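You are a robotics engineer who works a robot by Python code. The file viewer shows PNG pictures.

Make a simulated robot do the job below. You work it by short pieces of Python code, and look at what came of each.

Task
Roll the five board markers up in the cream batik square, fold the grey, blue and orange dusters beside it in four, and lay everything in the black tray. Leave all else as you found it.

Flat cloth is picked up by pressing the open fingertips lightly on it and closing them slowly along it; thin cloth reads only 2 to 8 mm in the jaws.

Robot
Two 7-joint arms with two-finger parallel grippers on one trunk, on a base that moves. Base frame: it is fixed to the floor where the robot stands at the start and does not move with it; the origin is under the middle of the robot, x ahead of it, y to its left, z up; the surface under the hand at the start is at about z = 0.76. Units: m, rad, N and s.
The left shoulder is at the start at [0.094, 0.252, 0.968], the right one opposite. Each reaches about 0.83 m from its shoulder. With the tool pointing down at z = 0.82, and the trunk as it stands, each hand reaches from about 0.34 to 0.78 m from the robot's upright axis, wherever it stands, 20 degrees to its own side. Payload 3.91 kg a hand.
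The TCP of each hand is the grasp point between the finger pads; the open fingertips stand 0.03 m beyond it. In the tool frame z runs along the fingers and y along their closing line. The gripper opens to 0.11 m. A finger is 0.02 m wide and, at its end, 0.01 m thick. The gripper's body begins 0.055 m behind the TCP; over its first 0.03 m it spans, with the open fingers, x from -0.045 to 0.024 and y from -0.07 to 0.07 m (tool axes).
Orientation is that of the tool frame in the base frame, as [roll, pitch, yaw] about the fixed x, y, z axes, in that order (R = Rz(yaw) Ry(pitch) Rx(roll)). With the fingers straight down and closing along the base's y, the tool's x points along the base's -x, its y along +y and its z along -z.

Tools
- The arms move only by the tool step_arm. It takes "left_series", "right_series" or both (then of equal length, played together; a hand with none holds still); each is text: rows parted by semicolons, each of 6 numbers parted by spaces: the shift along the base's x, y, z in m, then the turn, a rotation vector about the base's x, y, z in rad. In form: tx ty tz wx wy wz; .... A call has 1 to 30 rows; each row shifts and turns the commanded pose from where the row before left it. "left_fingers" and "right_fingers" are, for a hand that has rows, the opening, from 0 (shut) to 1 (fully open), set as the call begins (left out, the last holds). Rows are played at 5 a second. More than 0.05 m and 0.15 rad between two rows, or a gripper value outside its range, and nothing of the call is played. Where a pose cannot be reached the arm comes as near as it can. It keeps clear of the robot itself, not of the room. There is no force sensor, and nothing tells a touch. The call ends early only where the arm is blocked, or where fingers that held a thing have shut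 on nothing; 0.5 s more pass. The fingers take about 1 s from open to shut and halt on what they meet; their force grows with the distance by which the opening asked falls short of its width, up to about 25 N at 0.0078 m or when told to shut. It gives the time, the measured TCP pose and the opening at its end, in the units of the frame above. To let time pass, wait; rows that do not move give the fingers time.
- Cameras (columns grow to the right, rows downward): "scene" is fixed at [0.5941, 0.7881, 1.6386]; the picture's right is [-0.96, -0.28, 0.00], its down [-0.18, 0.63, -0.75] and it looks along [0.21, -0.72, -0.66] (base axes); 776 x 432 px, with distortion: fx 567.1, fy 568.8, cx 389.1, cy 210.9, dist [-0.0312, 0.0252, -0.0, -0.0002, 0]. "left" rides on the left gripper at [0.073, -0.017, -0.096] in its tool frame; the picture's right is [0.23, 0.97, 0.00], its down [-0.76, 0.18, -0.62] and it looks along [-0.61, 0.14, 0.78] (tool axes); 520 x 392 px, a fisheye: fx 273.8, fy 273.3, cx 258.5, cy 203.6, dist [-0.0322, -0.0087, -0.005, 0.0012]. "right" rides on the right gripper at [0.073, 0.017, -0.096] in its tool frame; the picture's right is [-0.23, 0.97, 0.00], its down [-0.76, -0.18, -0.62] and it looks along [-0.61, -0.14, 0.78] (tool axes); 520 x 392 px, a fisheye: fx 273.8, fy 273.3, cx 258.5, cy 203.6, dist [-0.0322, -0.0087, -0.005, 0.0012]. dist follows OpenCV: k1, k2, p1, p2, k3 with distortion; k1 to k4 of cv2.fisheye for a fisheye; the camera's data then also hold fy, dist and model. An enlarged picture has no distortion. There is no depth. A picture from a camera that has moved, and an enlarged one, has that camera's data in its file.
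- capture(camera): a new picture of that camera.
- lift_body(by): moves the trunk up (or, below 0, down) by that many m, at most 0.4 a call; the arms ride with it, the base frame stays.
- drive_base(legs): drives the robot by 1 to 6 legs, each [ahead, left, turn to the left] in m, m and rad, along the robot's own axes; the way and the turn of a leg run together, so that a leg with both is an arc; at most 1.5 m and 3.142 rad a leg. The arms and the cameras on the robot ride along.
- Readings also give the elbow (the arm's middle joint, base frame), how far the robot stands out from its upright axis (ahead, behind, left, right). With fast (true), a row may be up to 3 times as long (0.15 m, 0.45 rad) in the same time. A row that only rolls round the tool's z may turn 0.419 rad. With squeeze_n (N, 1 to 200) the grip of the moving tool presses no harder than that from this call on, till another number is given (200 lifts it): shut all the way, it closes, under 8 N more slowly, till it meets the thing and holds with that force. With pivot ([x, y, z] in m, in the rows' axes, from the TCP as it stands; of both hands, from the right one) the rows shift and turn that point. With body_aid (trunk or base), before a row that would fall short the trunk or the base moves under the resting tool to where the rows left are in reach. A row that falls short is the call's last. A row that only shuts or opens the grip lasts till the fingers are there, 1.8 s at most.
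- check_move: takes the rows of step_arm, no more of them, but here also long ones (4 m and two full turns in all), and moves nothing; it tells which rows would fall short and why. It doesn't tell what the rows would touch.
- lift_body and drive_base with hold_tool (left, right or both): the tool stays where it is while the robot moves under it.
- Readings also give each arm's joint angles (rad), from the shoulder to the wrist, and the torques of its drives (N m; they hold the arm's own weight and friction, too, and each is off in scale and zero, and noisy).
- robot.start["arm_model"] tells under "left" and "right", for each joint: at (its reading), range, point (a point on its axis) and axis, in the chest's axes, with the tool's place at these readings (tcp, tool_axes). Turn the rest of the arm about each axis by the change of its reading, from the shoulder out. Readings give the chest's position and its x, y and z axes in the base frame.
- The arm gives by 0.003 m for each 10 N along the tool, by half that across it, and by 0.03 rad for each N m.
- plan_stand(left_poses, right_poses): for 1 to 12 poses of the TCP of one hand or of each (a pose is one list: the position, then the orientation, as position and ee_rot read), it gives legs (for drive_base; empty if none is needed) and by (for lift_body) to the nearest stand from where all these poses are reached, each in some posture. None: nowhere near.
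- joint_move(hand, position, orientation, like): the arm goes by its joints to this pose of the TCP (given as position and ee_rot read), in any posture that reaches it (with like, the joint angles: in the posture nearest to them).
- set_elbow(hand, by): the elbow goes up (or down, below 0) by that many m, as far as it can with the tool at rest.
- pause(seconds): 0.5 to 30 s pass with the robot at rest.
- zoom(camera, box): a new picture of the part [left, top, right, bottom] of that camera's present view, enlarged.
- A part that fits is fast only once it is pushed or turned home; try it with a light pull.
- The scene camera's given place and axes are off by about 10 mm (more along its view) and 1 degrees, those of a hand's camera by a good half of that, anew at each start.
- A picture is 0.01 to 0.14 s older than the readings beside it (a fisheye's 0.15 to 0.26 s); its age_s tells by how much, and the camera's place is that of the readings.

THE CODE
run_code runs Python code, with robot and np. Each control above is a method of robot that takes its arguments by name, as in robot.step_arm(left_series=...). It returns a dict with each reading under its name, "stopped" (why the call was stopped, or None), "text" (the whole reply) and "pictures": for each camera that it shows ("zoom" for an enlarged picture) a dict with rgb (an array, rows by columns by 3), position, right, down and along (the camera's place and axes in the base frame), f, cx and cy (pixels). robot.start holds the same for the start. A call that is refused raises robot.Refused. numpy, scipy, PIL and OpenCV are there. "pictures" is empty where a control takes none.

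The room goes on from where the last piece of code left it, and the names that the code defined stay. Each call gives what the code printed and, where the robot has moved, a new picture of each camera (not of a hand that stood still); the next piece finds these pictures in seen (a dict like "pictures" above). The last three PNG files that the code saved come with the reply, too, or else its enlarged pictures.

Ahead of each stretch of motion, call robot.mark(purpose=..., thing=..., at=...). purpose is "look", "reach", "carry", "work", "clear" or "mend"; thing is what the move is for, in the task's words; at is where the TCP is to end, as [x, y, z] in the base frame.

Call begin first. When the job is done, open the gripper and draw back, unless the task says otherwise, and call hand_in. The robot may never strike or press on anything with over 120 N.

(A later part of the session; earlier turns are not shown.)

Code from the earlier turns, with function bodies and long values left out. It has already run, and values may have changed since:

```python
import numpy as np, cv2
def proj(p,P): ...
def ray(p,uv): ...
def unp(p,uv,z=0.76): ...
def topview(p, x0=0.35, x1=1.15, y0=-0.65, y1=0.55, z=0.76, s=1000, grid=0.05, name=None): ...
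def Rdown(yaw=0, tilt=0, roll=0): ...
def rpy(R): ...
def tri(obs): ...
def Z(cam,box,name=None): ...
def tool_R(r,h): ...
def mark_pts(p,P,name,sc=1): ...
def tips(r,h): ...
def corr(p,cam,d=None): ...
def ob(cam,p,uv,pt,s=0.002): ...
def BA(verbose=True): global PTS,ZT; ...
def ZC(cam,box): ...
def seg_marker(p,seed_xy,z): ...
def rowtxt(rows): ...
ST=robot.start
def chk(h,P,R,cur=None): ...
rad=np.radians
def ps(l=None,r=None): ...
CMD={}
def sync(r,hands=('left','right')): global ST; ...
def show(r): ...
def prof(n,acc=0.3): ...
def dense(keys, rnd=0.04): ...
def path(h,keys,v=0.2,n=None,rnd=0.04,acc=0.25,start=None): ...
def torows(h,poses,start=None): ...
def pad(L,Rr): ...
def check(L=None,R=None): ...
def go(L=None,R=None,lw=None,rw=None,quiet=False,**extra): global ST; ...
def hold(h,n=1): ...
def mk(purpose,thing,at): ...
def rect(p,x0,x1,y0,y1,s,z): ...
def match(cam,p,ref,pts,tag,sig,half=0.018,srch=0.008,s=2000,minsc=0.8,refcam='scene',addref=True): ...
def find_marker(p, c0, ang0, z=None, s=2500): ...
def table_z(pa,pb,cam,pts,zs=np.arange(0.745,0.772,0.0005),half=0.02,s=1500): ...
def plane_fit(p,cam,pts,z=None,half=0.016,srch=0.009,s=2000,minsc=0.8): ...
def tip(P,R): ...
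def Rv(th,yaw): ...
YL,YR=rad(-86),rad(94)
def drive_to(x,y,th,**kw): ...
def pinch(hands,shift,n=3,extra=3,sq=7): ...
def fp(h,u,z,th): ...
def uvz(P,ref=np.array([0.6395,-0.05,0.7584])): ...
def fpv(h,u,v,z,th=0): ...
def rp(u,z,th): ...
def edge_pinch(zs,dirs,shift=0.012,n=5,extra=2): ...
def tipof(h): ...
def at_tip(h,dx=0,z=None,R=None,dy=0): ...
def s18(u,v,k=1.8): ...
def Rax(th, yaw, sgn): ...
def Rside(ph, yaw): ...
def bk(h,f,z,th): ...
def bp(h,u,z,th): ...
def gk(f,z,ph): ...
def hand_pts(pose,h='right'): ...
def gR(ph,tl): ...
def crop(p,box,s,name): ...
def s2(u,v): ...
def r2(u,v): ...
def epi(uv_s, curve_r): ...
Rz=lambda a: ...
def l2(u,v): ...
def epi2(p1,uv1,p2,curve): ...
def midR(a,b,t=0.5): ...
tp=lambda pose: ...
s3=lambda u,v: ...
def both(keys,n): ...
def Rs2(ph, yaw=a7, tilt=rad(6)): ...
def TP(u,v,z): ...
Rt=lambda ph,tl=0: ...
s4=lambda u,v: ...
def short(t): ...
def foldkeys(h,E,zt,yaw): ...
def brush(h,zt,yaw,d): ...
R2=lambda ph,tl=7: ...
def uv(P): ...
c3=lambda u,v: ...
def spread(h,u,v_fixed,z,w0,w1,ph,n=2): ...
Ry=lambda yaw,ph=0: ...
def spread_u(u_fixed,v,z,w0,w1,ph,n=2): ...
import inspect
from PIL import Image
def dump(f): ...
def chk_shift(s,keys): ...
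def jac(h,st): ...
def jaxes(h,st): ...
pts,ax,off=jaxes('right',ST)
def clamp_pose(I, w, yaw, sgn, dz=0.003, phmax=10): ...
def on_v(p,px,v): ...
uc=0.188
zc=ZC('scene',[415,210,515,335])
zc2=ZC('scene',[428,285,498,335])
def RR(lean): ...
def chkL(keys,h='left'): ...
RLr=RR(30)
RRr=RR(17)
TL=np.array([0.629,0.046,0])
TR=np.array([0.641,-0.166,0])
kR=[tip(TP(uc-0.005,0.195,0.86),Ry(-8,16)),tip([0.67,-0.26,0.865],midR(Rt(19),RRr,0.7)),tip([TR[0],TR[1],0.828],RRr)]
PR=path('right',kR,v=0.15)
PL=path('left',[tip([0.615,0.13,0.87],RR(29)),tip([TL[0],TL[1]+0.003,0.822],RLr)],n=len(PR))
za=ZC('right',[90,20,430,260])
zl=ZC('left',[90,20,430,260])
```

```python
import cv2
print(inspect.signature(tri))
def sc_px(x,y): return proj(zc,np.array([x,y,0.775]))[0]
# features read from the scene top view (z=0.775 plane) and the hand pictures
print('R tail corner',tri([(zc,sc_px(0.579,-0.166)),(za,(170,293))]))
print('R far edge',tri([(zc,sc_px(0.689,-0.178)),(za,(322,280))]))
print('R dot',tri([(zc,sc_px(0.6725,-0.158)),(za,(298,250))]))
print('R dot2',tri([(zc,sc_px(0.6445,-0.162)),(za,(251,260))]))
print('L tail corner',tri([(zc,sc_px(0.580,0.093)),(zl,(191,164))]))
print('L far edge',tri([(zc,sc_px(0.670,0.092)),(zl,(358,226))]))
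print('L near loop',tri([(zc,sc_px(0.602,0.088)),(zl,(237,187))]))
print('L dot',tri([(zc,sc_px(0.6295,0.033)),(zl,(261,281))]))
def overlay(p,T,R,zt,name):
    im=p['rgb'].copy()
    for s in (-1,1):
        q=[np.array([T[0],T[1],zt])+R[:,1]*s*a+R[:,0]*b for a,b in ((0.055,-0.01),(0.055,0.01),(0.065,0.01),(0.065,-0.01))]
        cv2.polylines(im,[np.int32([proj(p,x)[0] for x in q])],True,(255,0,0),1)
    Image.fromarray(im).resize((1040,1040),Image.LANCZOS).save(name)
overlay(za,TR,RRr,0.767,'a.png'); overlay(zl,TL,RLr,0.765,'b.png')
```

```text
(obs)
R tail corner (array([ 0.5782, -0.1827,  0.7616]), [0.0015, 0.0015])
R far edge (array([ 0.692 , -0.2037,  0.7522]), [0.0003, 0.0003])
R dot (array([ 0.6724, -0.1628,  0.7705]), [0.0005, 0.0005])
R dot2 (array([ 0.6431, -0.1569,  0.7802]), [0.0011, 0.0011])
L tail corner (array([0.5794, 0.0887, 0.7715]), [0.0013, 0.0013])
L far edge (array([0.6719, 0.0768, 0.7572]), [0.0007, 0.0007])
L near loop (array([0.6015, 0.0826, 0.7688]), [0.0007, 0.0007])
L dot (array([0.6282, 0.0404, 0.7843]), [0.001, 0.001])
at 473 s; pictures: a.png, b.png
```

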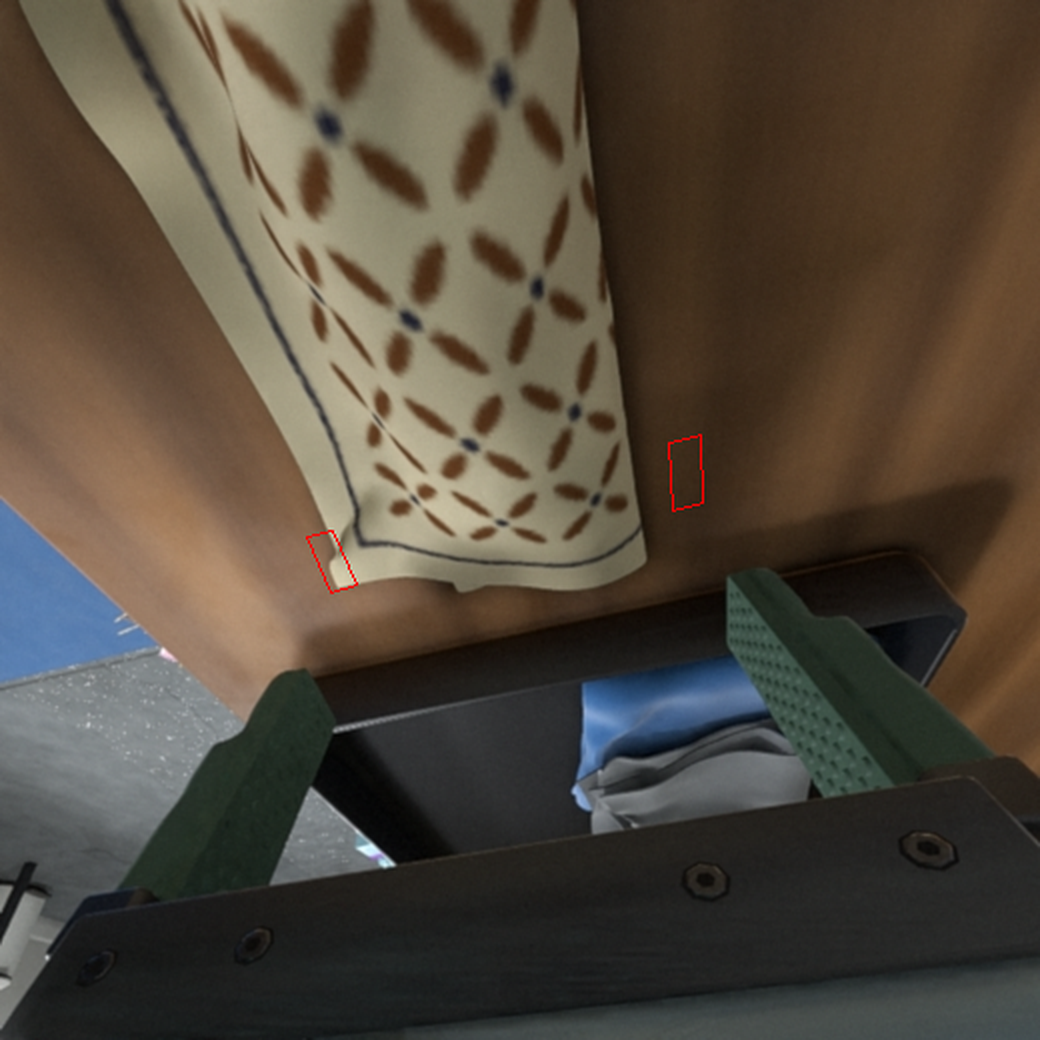

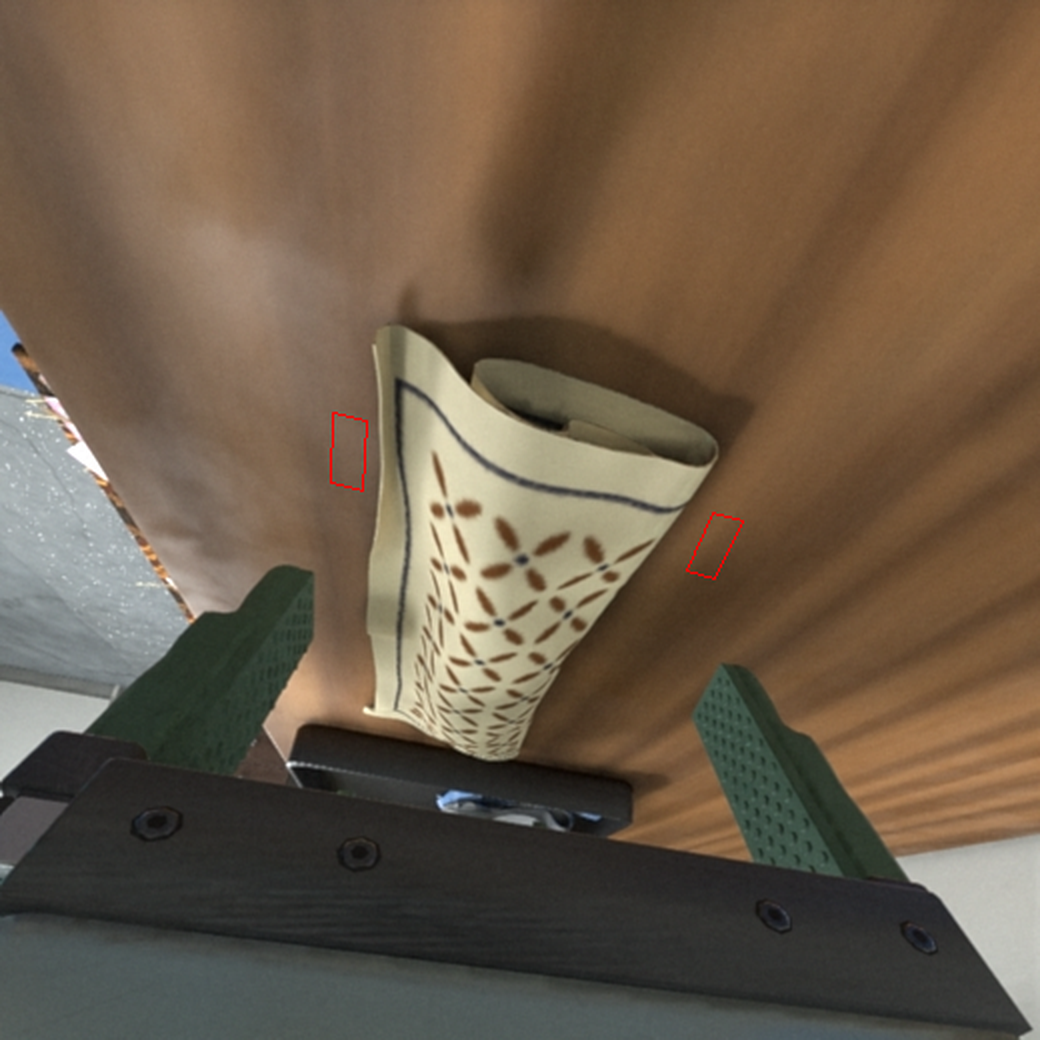

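```python
TL=np.array([0.629,0.052,0]); TR=np.array([0.637,-0.167,0])
PL=path('left',[tip([TL[0],TL[1],0.7645],RLr)],n=6)
PR=path('right',[tip([TR[0],TR[1],0.768],RRr)],n=6)
r=go(PL,PR)
za=ZC('right',[90,20,430,260]); Image.fromarray(za['rgb']).save('a.png')
zl=ZC('left',[90,20,430,260]); Image.fromarray(zl['rgb']).save('b.png')
```

```text
left [0.628, 0.0681, 0.7893] err [ 0.   1.1 -1.2] rot [ 0.2  0.2 -0.1] w 0.11 elb [0.5948, 0.4679, 0.991] 
   q [2.07, 0.363, -1.684, 1.93, 1.386, -0.946, 0.094] tq [10.67, 0.94, 8.68, -1.55, 0.0, 0.49, -0.18]
right [0.6373, -0.1582, 0.7971] err [0.9 0.1 0.4] rot [-0.  -0.2  0.1] w 0.11 elb [0.5011, -0.3729, 1.0491] 
   q [2.309, 0.916, -1.894, 2.14, 1.403, -1.616, 2.728] tq [12.45, -1.71, 9.61, -1.03, 0.0, -0.12, -0.28]
t 474.4 stopped None base [0.1914, 0.1235, 0.003] chest [0.2591, 0.1248, 1.0379]
at 474 s; pictures: scene, right, left, a.png, b.png
```

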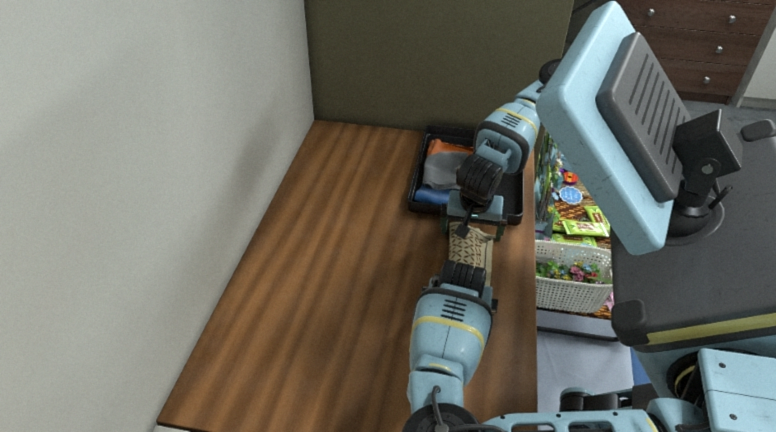

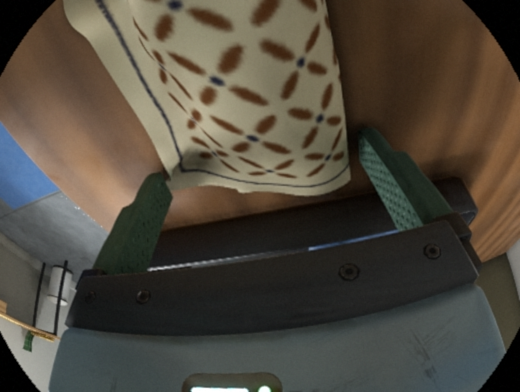

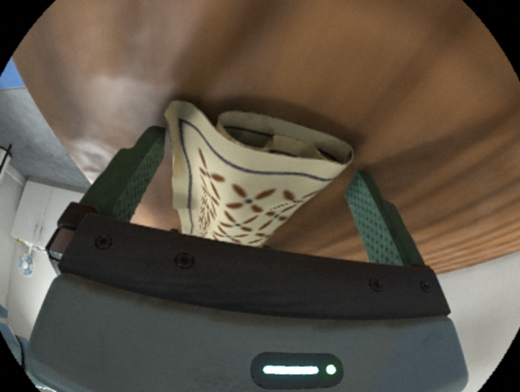

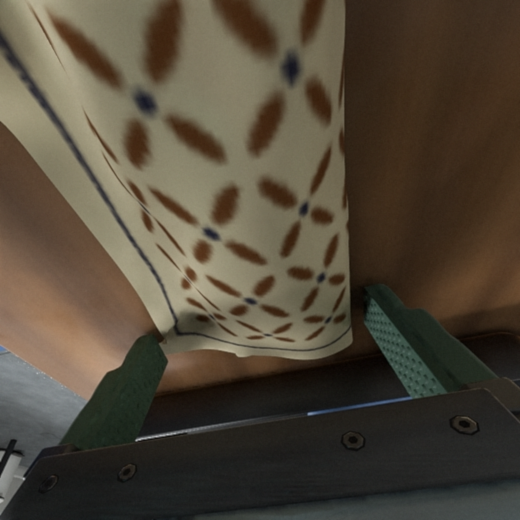

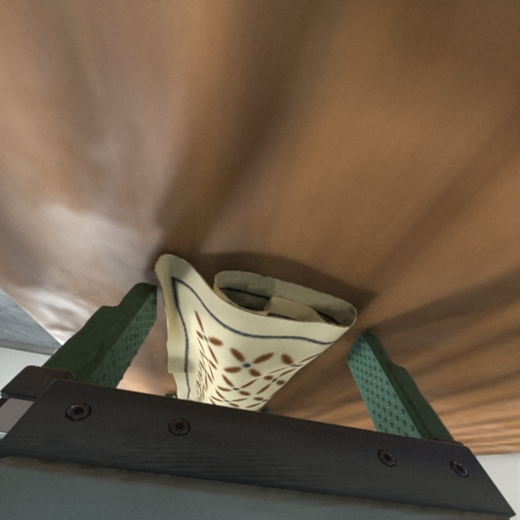

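```python
mk('work','batik roll with the markers',list(tip([0.652,-0.162,0.7675],RRr)[0]))
def endposes(f,dz=0):
    a=np.array([0.629+0.007*f,0.052+0.0005*f,0.7642+dz]); b=np.array([0.637+0.015*f,-0.167+0.004*min(1,2*f)+0.001*f,0.767+dz])
    return tip(a,RLr),tip(b,RRr)
for w,f in ((0.095,0.5),(0.075,0.9),(0.055,1.0),(0.038,1.0)):
    a,b=endposes(f)
    r=go([a],[b],lw=w,rw=w,quiet=True,squeeze_n=15)
    print(r['left_width'],r['right_width'],np.round((np.array(r['left_position'])-CMD['left'][0])*1000,1),np.round((np.array(r['right_position'])-CMD['right'][0])*1000,1))
za=ZC('right',[110,20,410,260]); Image.fromarray(za['rgb']).save('a.png')
zl=ZC('left',[150,60,370,260]); Image.fromarray(zl['rgb']).save('b.png')
zc=ZC('scene',[425,195,515,275]); Image.fromarray(zc['rgb']).save('c.png')
```

```text
0.0949 0.0952 [ 0.   1.5 -0.5] [ 0.4  0.1 -0.1]
0.077 0.0772 [ 0.8  1.2 -0.5] [0.5 0.6 0. ]
0.059 0.0593 [ 0.1  1.  -0.4] [ 0.3 -0.  -0.3]
0.0372 0.0374 [ 0.1  1.  -0.3] [ 0.3 -0.  -0.2]
at 478 s; pictures: scene, right, left, a.png, b.png, c.png
```

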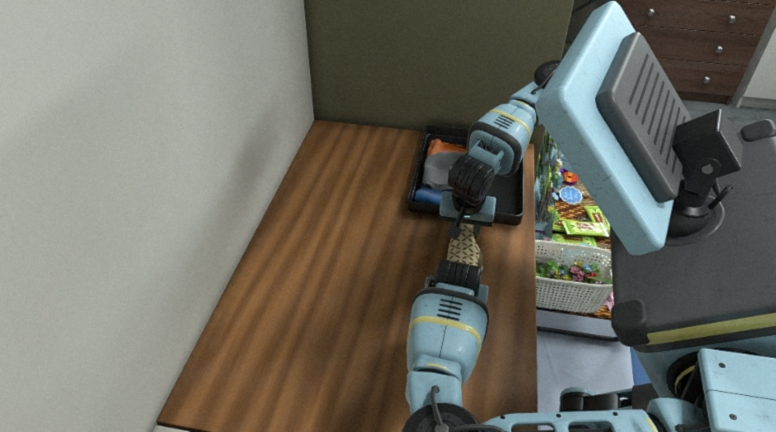

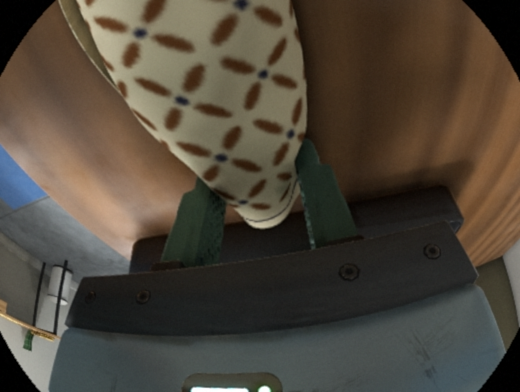

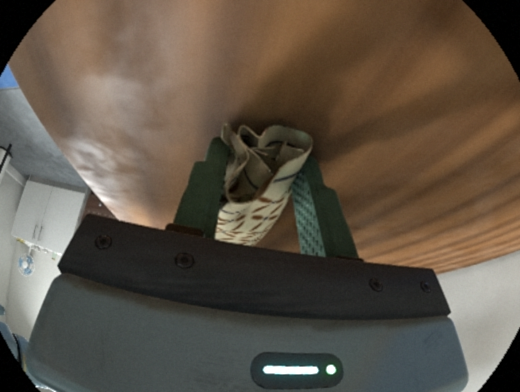

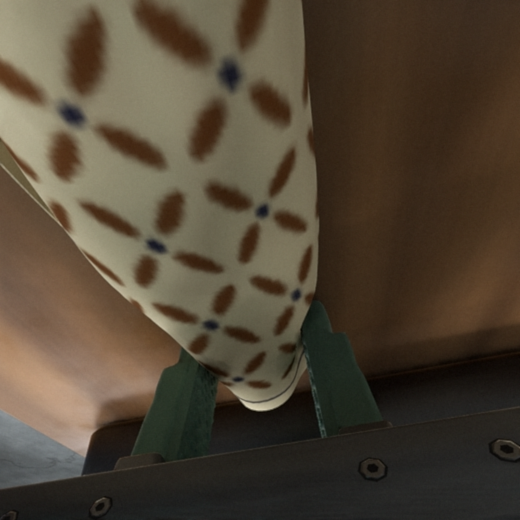

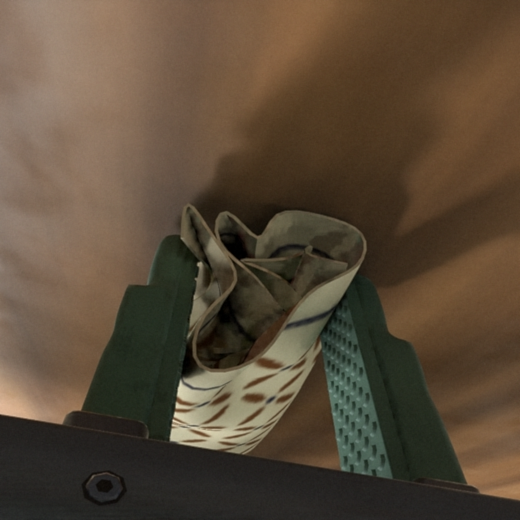

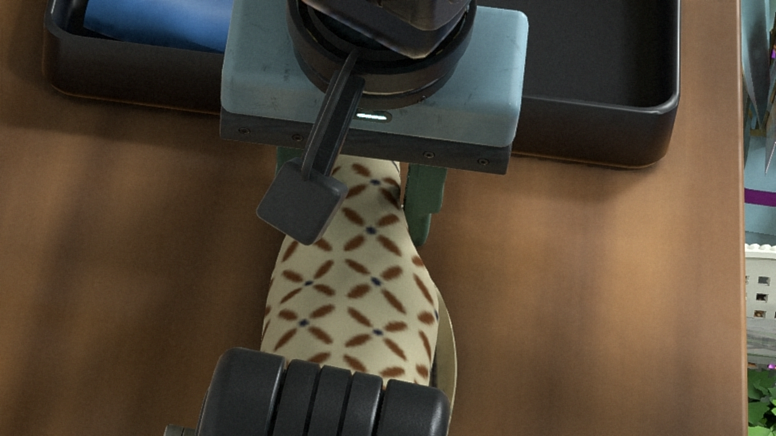

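```python
a,b=endposes(1.0)
r=go([a],[b],lw=0.022,rw=0.022,quiet=True,squeeze_n=25)
print(r['left_width'],r['right_width'])
r=go([a]*3,[b]*3,lw=0,rw=0,squeeze_n=25)
za=ZC('right',[130,40,390,260]); Image.fromarray(za['rgb']).save('a.png')
zl=ZC('left',[170,80,350,260]); Image.fromarray(zl['rgb']).save('b.png')
zc=ZC('scene',[425,195,515,275]); Image.fromarray(zc['rgb']).save('c.png')
```

```text
0.0213 0.0205
left [0.6351, 0.0685, 0.79] err [ 0.1  1.  -0.2] rot [-0.   0.2 -0.2] w 0.0049 elb [0.5941, 0.468, 0.9901] 
   q [2.065, 0.365, -1.676, 1.908, 1.403, -0.946, 0.061] tq [10.59, 0.38, 7.6, -2.02, 0.07, 0.15, -0.12]
right [0.6514, -0.1528, 0.7959] err [0.  0.5 0.2] rot [0.  0.  0.1] w 0.0078 elb [0.51, -0.3648, 1.0472] 
   q [2.297, 0.88, -1.883, 2.08, 1.412, -1.614, 2.707] tq [13.36, -1.41, 9.47, -1.63, -0.03, -0.33, -0.31]
t 479.9 stopped None base [0.1914, 0.1235, 0.003] chest [0.259, 0.1248, 1.0379]
at 480 s; pictures: scene, right, left, a.png, b.png, c.png
```

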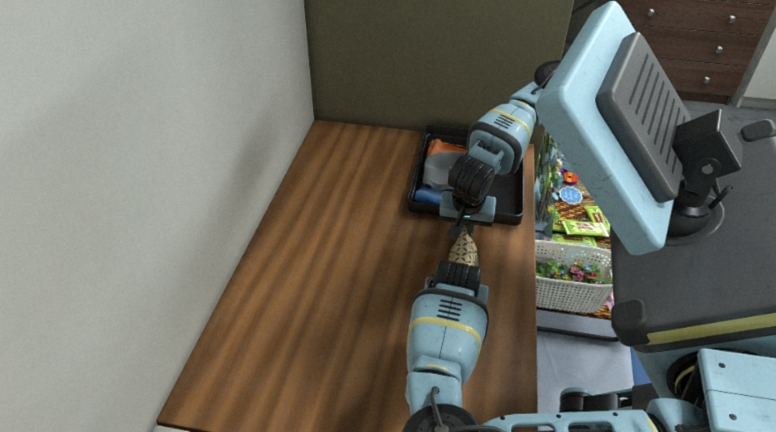

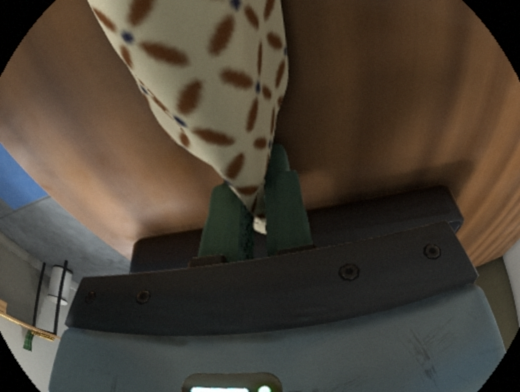

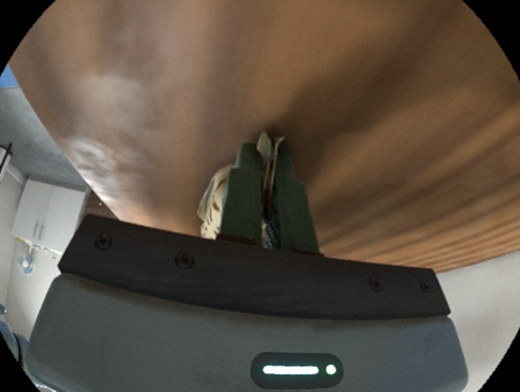

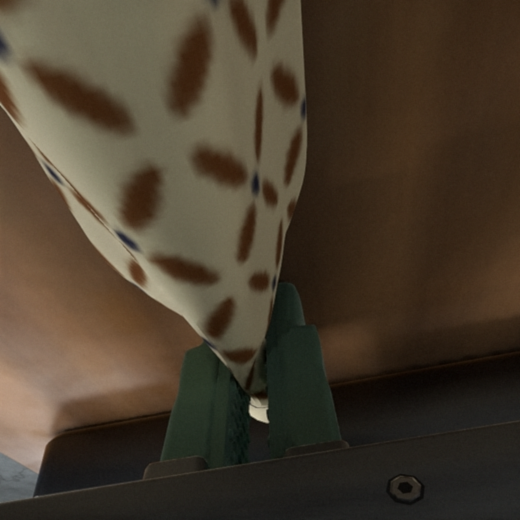

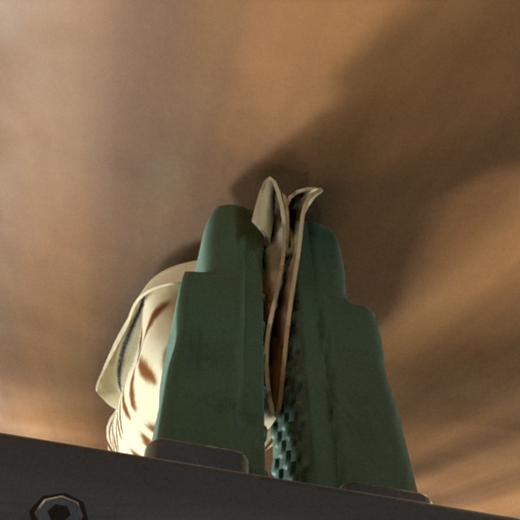

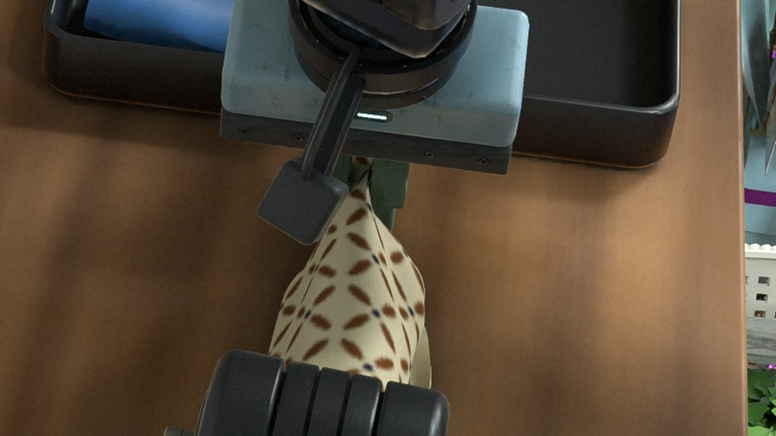

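```python
mk('carry','batik roll with the markers',list(tip(TP(0.056,0.275,0.772),RRr)[0]))
a,b=endposes(1.0,0.04)
a=(a[0]+[0,-0.0015,0],a[1]); b=(b[0]+[0,0.0015,0],b[1])
PL=path('left',[a],n=6); PR=path('right',[b],n=6)
r=go(PL,PR)
za=ZC('right',[60,0,420,260]); Image.fromarray(za['rgb']).save('a.png')
zl=ZC('left',[150,80,350,260]); Image.fromarray(zl['rgb']).save('b.png')
zc=ZC('scene',[425,175,515,265]); Image.fromarray(zc['rgb']).save('c.png')
```

```text
left [0.6352, 0.0672, 0.8296] err [ 0.2  1.2 -0.6] rot [-0.   0.2 -0.1] w 0.0049 elb [0.597, 0.4682, 1.0152] 
   q [2.143, 0.365, -1.635, 1.927, 1.491, -0.988, 0.07] tq [10.7, 0.08, 8.95, -3.19, 0.06, 0.52, -0.19]
right [0.6524, -0.152, 0.8358] err [ 1.  -0.2  0.1] rot [-0.1 -0.   0.1] w 0.0078 elb [0.5059, -0.3659, 1.066] 
   q [2.386, 0.885, -1.852, 2.091, 1.503, -1.674, 2.69] tq [13.76, -2.15, 9.94, -1.7, 0.08, -0.27, -0.36]
t 481.6 stopped None base [0.1914, 0.1235, 0.003] chest [0.2594, 0.1247, 1.0364]
at 482 s; pictures: scene, right, left, a.png, b.png, c.png
```

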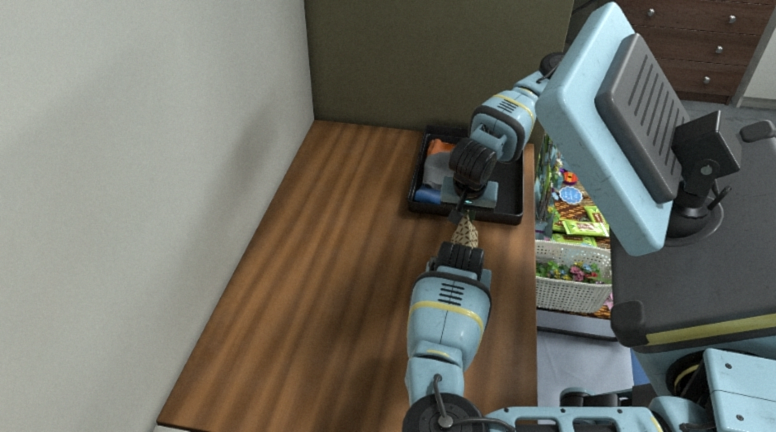

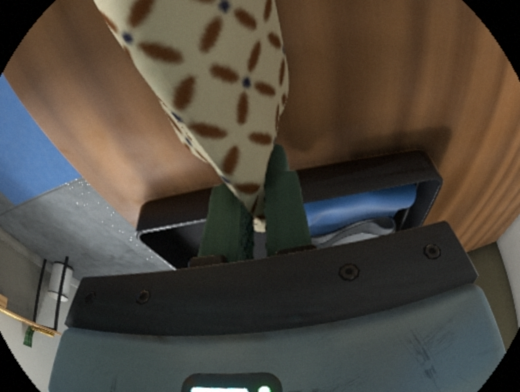

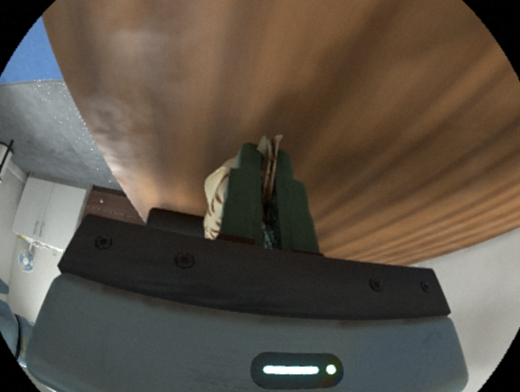

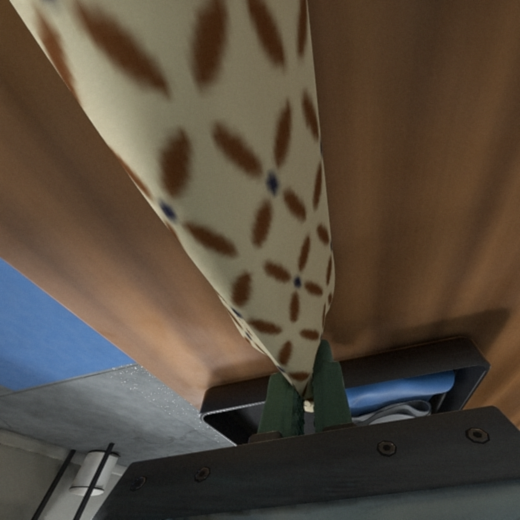

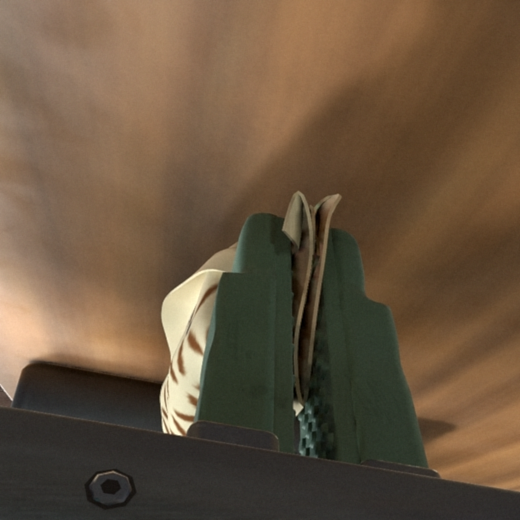

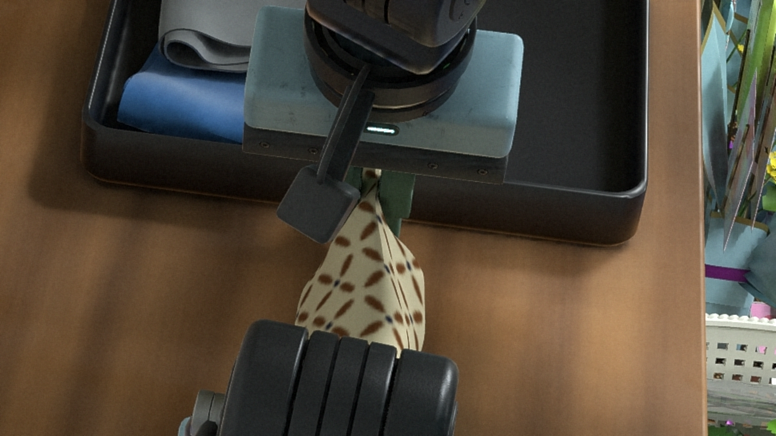

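```python
FL=TP(0.075,0.052,0.836); 
offR=np.array(tipof('right'))-np.array(tipof('left')); print(offR,np.linalg.norm(offR))
offR2=Rz(rad(0.5))@offR
dB=np.array([0,-0.142,0])
Lt=FL-dB
kL=[tip(np.array(tipof('left'))+[-0.003,-0.02,0.028],RLr),tip(Lt,RLr)]
PL=path('left',kL,v=0.11)
n=len(PL)
PR=[]
for i,(p,R) in enumerate(PL):
    t=p+R[:,2]*0.03
    o=offR+(offR2-offR)*(i+1)/n
    PR.append(tip(t+o,RRr))
print(n,check(PL,PR))
r=go(PL,PR)
W=CMD['right'][0]-CMD['right'][1][:,2]*0.19+dB; E=np.array(r['right_elbow'])+dB
dv=(W-E)[:2]/np.linalg.norm((W-E)[:2]); c=np.array([0.52,-0.585])-E[:2]
print('after drive: wrist',W,'elbow',E,'corner clearance to forearm axis',abs(dv[0]*c[1]-dv[1]*c[0]))
```

```text
[ 0.016  -0.2115  0.0028] 0.21212281819738302
12 every row is in reach
left [0.6099, -0.1234, 0.8619] err [-0.1  1.2 -0.1] rot [ 0.   0.  -0.1] w 0.0049 elb [0.5949, 0.2798, 1.0309] 
   q [2.185, -0.206, -1.587, 1.436, 1.508, -1.037, 0.161] tq [9.8, 0.87, 8.36, -2.37, -0.11, 0.66, -0.11]
right [0.6295, -0.342, 0.8675] err [1.2 0.1 0. ] rot [-0.  -0.2  0.1] w 0.0078 elb [0.363, -0.4488, 1.045] 
   q [2.47, 1.393, -1.831, 2.049, 1.382, -1.738, 2.131] tq [9.29, -5.65, 10.2, -1.94, -0.1, -0.13, -0.25]
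t 484.4 stopped None base [0.1914, 0.1235, 0.003] chest [0.2592, 0.1249, 1.0376]
after drive: wrist [ 0.62444641 -0.42872902  1.04918705] elbow [ 0.363  -0.5908  1.045 ] corner clearance to forearm axis 0.07779036503606143
at 484 s; pictures: scene, right, left
```

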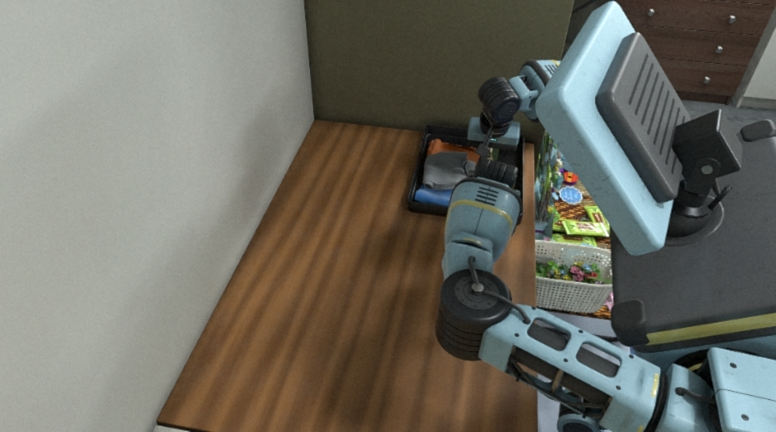

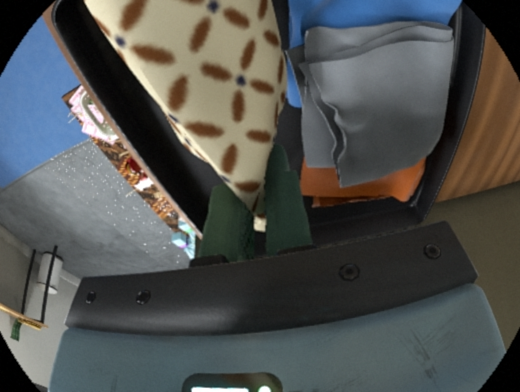

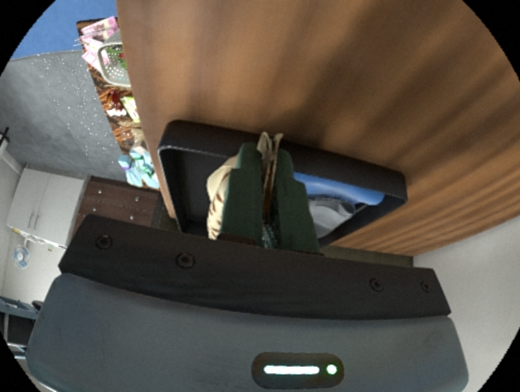

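```python
ps_=corr(r['pictures']['scene'],'scene')
def on_y(p,px,y):
    a=unp(p,px,0.76)[0]; b=unp(p,px,1.2)[0]; t=(y-a[1])/(b[1]-a[1]); return np.round(a+(b-a)*t,3)
for px in [(574,2),(569,25),(546,140)]: print(px,on_y(ps_,px,-0.585))
pts,ax,off=jaxes('right',ST)
print(np.round(pts,3)); print(np.round(ax[4],3))
for s in (0.142,0.13,0.12):
    A=pts[4]+[0,-s,0]; B=pts[5]+[0,-s,0]
    dv=(B-A)[:2]/np.linalg.norm((B-A)[:2]); c=np.array([0.52,-0.585])-A[:2]
    print(s,'clear',abs(dv[0]*c[1]-dv[1]*c[0]),'along',dv@c)
zc=ZC('scene',[470,0,620,160]); Image.fromarray(zc['rgb']).save('a.png')
# reach of the left hand if the base goes less far
for s in (0.142,0.13,0.12,0.11):
    d=np.array([0,s,0])
    PLt=path('left',[tip(TP(0.075,0.052,0.836)+d,RLr),tip(TP(0.052,0.052,0.768)+d,RLr)],n=8)
    print(s,str(check(PLt,None))[:120])
```

```text
Traceback (most recent call last):
  File "code234", line 2, in <module>
    ps_=corr(r['pictures']['scene'],'scene')
             ~~~~~~~~~~~~~^^^^^^^^^
KeyError: 'scene'
at 484 s; pictures: none, as the robot has not moved
```

```python
ps_=corr(seen['scene'] if 'scene' in seen else robot.capture(camera='scene')['pictures']['scene'],'scene')
def on_y(p,px,y):
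    a=unp(p,px,0.76)[0]; b=unp(p,px,1.2)[0]; t=(y-a[1])/(b[1]-a[1]); return np.round(a+(b-a)*t,3)
for px in [(574,2),(569,25),(546,140)]: print(px,on_y(ps_,px,-0.585))
pts,ax,off=jaxes('right',ST)
print(np.round(pts,3)); print(np.round(ax[4],3))
for s in (0.142,0.13,0.12):
    A=pts[4]+[0,-s,0]; B=pts[5]+[0,-s,0]
    dv=(B-A)[:2]/np.linalg.norm((B-A)[:2]); c=np.array([0.52,-0.585])-A[:2]
    print(s,'clear',abs(dv[0]*c[1]-dv[1]*c[0]),'along',dv@c)
zc=ZC('scene',[470,0,620,160]); Image.fromarray(zc['rgb']).save('a.png')
for s in (0.142,0.13,0.12,0.11):
    d=np.array([0,s,0])
    PLt=path('left',[tip(TP(0.075,0.052,0.836)+d,RLr),tip(TP(0.052,0.052,0.768)+d,RLr)],n=8)
    print(s,str(check(PLt,None))[:120])
```

```text
(574, 2) [ 0.501 -0.585  1.159]
(569, 25) [ 0.501 -0.585  1.104]
(546, 140) [ 0.494 -0.585  0.777]
[[ 0.276 -0.057  1.026]
 [ 0.276 -0.127  1.026]
 [ 0.293 -0.225  1.032]
 [ 0.363 -0.449  1.045]
 [ 0.459 -0.413  1.048]
 [ 0.625 -0.286  1.049]
 [ 0.626 -0.303  0.997]]
[0.795 0.606 0.008]
0.142 clear 0.0606617358166607 along 0.030345102587400613
0.13 clear 0.07020315928087523 along 0.02306765535114143
0.12 clear 0.078154345501054 along 0.017003115987592105
0.142 every row is in reach
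0.13 every row is in reach
0.12 left hand would fall short: row 2 (row 2: the arm would meet the robot's body; short by 0.008 m and 0.0 rad; another pos
0.11 left hand would fall short: row 2, 3 (row 2: the arm would meet the robot's body; short by 0.011 m and 0.0 rad; no clear
at 484 s; pictures: scene, a.png
```

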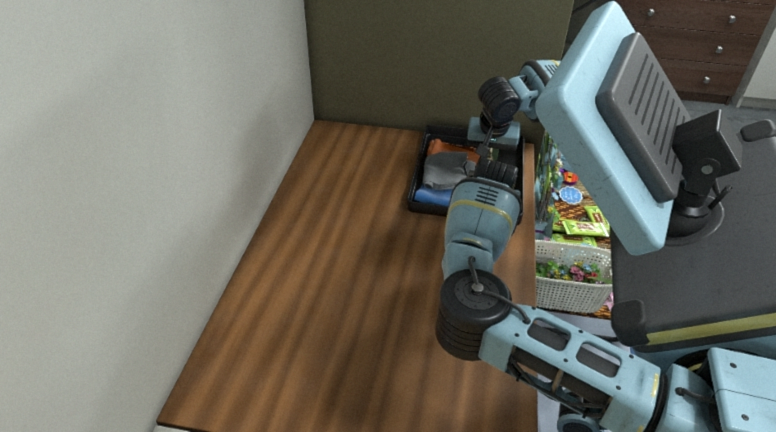

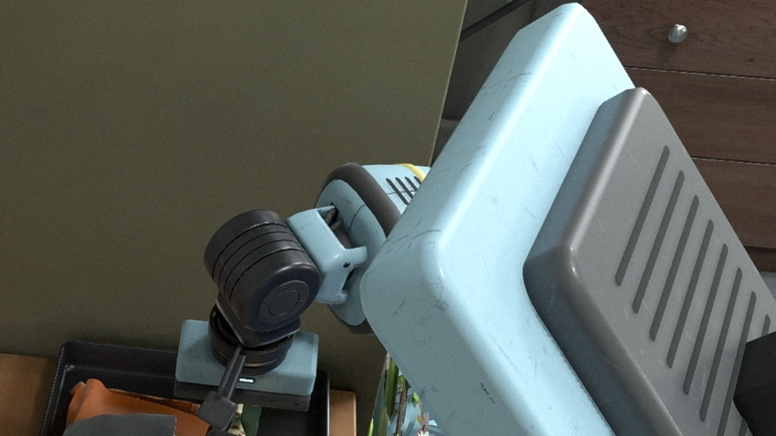

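```python
print(ST['stands out'])
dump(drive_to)
L0=np.array(ST['left_position']); R0_=np.array(ST['right_position'])
mk('carry','batik roll with the markers',list(tip(TP(0.054,0.264,0.772),RRr)[0]))
r=drive_to(0.12,0.03,rad(-15),hold_tool='both')
print(np.round((np.array(r['left_position'])-L0)*1000,1),np.round((np.array(r['right_position'])-R0_)*1000,1))
print(r['stands out'])
```

```text
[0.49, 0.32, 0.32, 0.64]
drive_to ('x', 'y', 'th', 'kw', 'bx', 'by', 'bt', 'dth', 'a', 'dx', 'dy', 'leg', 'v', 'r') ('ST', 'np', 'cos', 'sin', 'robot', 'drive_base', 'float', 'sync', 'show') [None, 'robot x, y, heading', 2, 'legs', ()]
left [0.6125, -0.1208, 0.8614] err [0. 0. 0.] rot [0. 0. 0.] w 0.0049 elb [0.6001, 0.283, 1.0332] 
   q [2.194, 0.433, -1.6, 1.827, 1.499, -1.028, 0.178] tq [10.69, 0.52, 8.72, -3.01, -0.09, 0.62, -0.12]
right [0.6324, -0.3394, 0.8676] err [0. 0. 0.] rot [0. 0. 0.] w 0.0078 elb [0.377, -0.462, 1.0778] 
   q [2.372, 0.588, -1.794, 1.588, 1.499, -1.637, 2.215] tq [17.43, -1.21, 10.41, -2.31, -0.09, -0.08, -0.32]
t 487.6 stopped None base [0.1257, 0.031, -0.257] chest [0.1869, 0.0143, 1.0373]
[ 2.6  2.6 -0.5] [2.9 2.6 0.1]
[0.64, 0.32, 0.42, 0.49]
at 488 s; pictures: scene
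```

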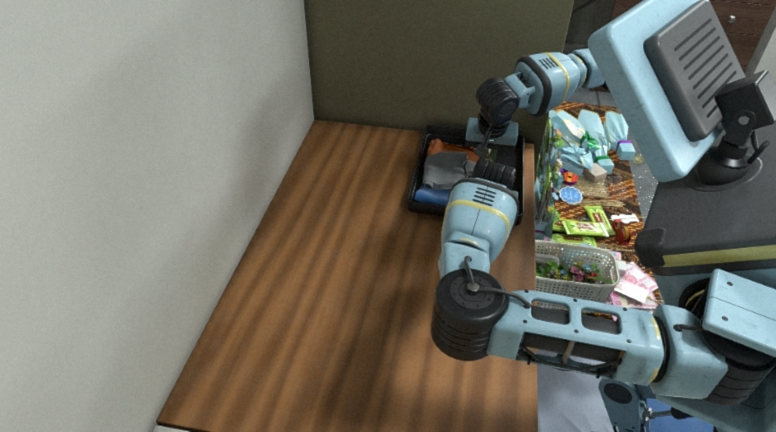

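```python
def both(keysL,n=None,v=0.1):
    PL=path('left',[tip(k,RLr) for k in keysL],v=v,n=n)
    PR=[tip(p+R[:,2]*0.03+offR2,RRr) for p,R in PL]
    return PL,PR
print(np.array(tipof('right'))-np.array(tipof('left')),offR2)
PL,PR=both([TP(0.076,0.054,0.836)],v=0.1)
print(len(PL),check(PL,PR))
r=go(PL,PR)
pts,ax,off=jaxes('right',ST)
A=pts[4];B=pts[5];dv=(B-A)[:2]/np.linalg.norm((B-A)[:2]); c=np.array([0.50,-0.587])-A[:2]
print('clear',abs(dv[0]*c[1]-dv[1]*c[0]))
za=ZC('right',[60,0,460,260]); Image.fromarray(za['rgb']).save('a.png')
zl=ZC('left',[90,40,430,260]); Image.fromarray(zl['rgb']).save('b.png')
```

```text
[ 0.01953395 -0.212353    0.00347316] [ 0.01784505 -0.21135232  0.0028    ]
10 every row is in reach
left [0.6109, -0.2682, 0.8618] err [-0.3  0.3 -0.2] rot [-0.1 -0.   0.2] w 0.0049 elb [0.5789, 0.1351, 1.0258] 
   q [2.169, -0.017, -1.569, 1.314, 1.517, -1.049, 0.106] tq [12.26, 1.24, 8.27, -2.25, -0.07, 0.61, -0.09]
right [0.629, -0.4849, 0.8681] err [-0.5  1.2  0.6] rot [ 0.1  0.  -0.1] w 0.0078 elb [0.327, -0.507, 1.0679] 
   q [2.363, 0.792, -1.805, 1.419, 1.436, -1.581, 1.861] tq [17.65, -2.68, 10.33, -2.34, -0.04, -0.07, -0.31]
t 490.6 stopped None base [0.1257, 0.0309, -0.257] chest [0.1869, 0.0142, 1.0371]
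clear 0.10501016576123164
at 491 s; pictures: scene, right, left, a.png, b.png
```

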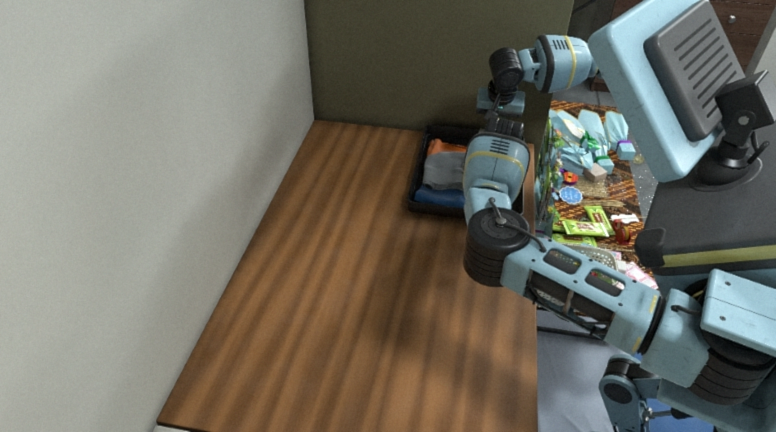

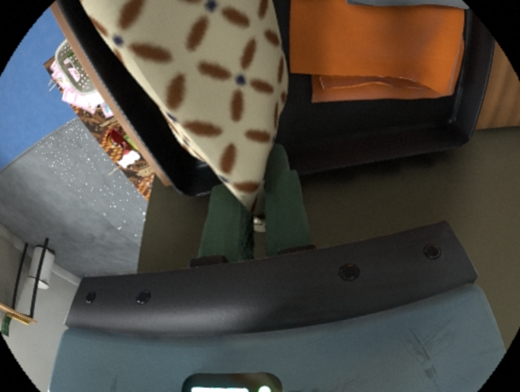

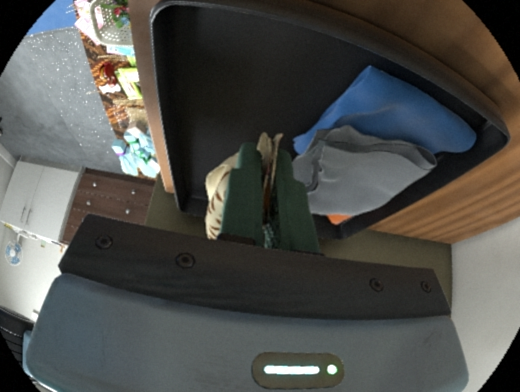

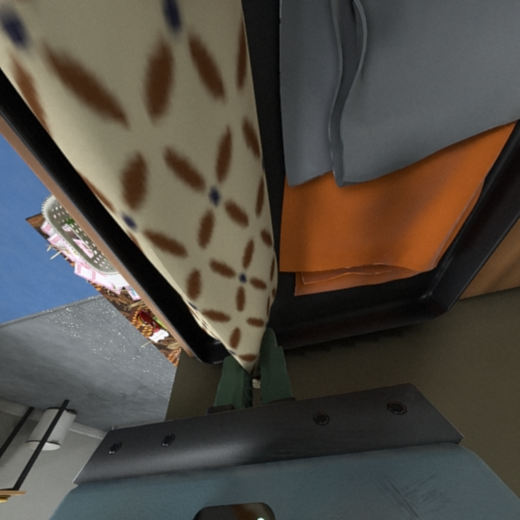

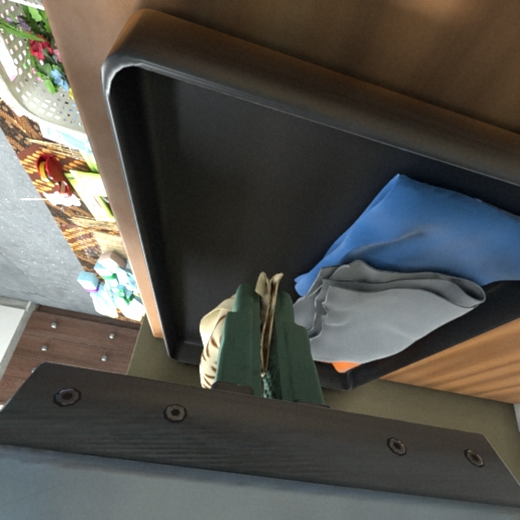

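```python
print('rim corner',np.round(uv(unp(zl,(108,66),0.787)[0]),3),'right corner',np.round(uv(unp(za,(205,362),0.79)[0]),3),'orange edge',np.round(uv(unp(za,(281,250),0.778)[0]),3),'grey edge',np.round(uv(unp(za,(282,100),0.79)[0]),3))
PL,PR=both([TP(0.074,0.055,0.797),TP(0.066,0.055,0.781),TP(0.054,0.055,0.773)],n=10)
print(len(PL),check(PL,PR))
r=go(PL,PR)
za=ZC('right',[60,0,460,260]); Image.fromarray(za['rgb']).save('a.png')
zl=ZC('left',[90,40,430,260]); Image.fromarray(zl['rgb']).save('b.png')
```

```text
rim corner [ 0.001 -0.003  0.787] right corner [-0.007  0.333  0.79 ] orange edge [0.108 0.233 0.778] grey edge [0.116 0.164 0.79 ]
10 every row is in reach
left [0.5886, -0.2715, 0.7995] err [-0.8 -0.2  0.5] rot [-0.1 -0.1  0.2] w 0.0049 elb [0.5761, 0.13, 0.9961] 
   q [2.087, -0.033, -1.656, 1.354, 1.41, -0.955, 0.188] tq [11.31, 0.33, 7.92, -2.35, -0.07, 0.67, -0.14]
right [0.6074, -0.4873, 0.8053] err [-0.2  1.6  0.8] rot [ 0.1 -0.1 -0.1] w 0.0078 elb [0.313, -0.518, 1.0449] 
   q [2.283, 0.852, -1.859, 1.515, 1.375, -1.471, 1.932] tq [16.07, -1.92, 10.14, -2.08, -0.06, -0.01, -0.3]
t 492.9 stopped None base [0.1257, 0.0309, -0.257] chest [0.1868, 0.0142, 1.0372]
at 493 s; pictures: scene, right, left, a.png, b.png
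```

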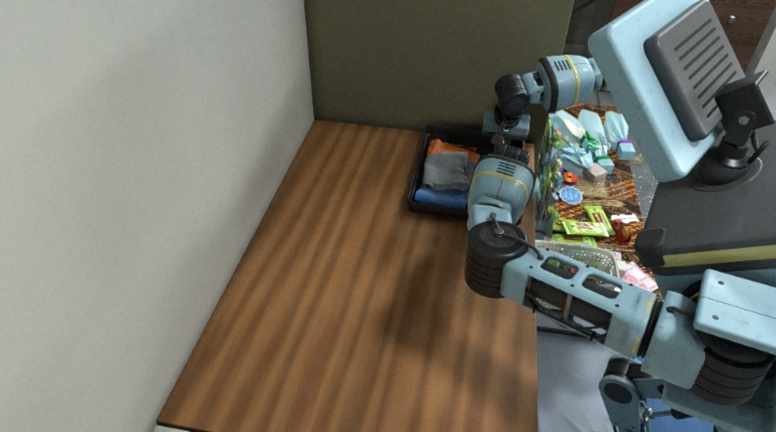

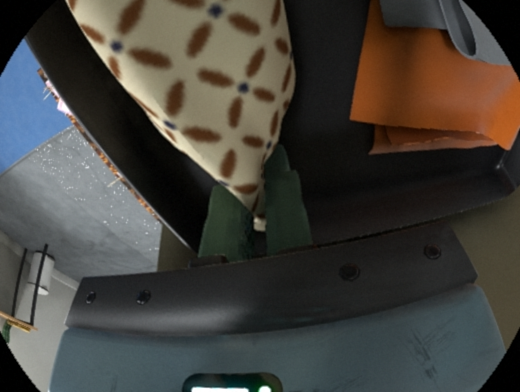

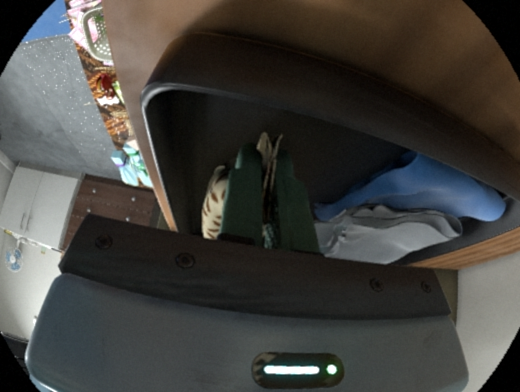

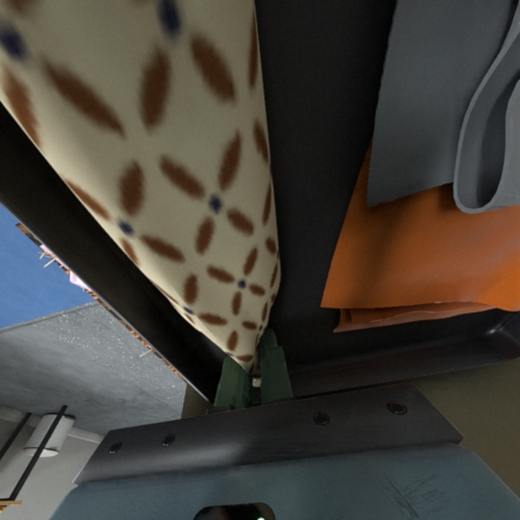

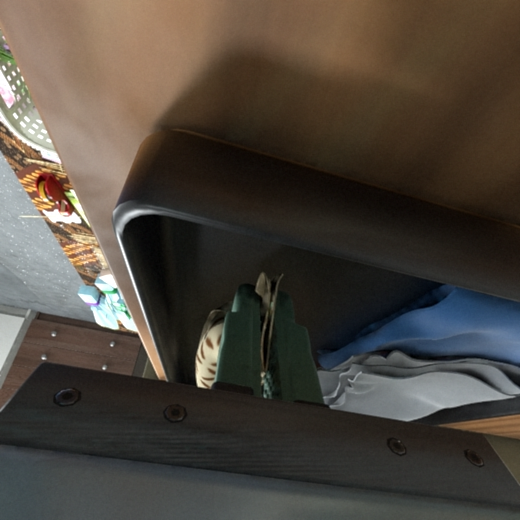

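```python
mk('clear','batik roll with the markers',list(tip(TP(0.06,0.245,0.88),RRr)[0]))
PL,PR=both([TP(0.055,0.055,0.771)],n=2)
r=go(PL,PR,lw=0.022,rw=0.022,quiet=True)
PL,PR=both([TP(0.057,0.055,0.772)],n=2)
r=go(PL,PR,lw=0.052,rw=0.052)
za=ZC('right',[60,0,460,260]); Image.fromarray(za['rgb']).save('a.png')
zl=ZC('left',[150,70,370,260]); Image.fromarray(zl['rgb']).save('b.png')
```

```text
left [0.5915, -0.2715, 0.7985] err [-0.9 -0.4  0.5] rot [-0.1 -0.1  0.2] w 0.052 elb [0.5761, 0.1309, 0.995] 
   q [2.082, -0.033, -1.653, 1.346, 1.414, -0.955, 0.176] tq [11.84, 0.23, 8.06, -2.09, -0.13, 0.54, -0.14]
right [0.6097, -0.487, 0.8043] err [-0.9  1.6  0.8] rot [ 0.1  0.  -0.1] w 0.0517 elb [0.315, -0.5169, 1.0441] 
   q [2.279, 0.843, -1.855, 1.503, 1.377, -1.471, 1.929] tq [16.53, -2.65, 10.22, -2.5, -0.01, -0.08, -0.34]
t 494.4 stopped None base [0.1257, 0.0309, -0.257] chest [0.1868, 0.0143, 1.0372]
at 495 s; pictures: scene, right, left, a.png, b.png
```

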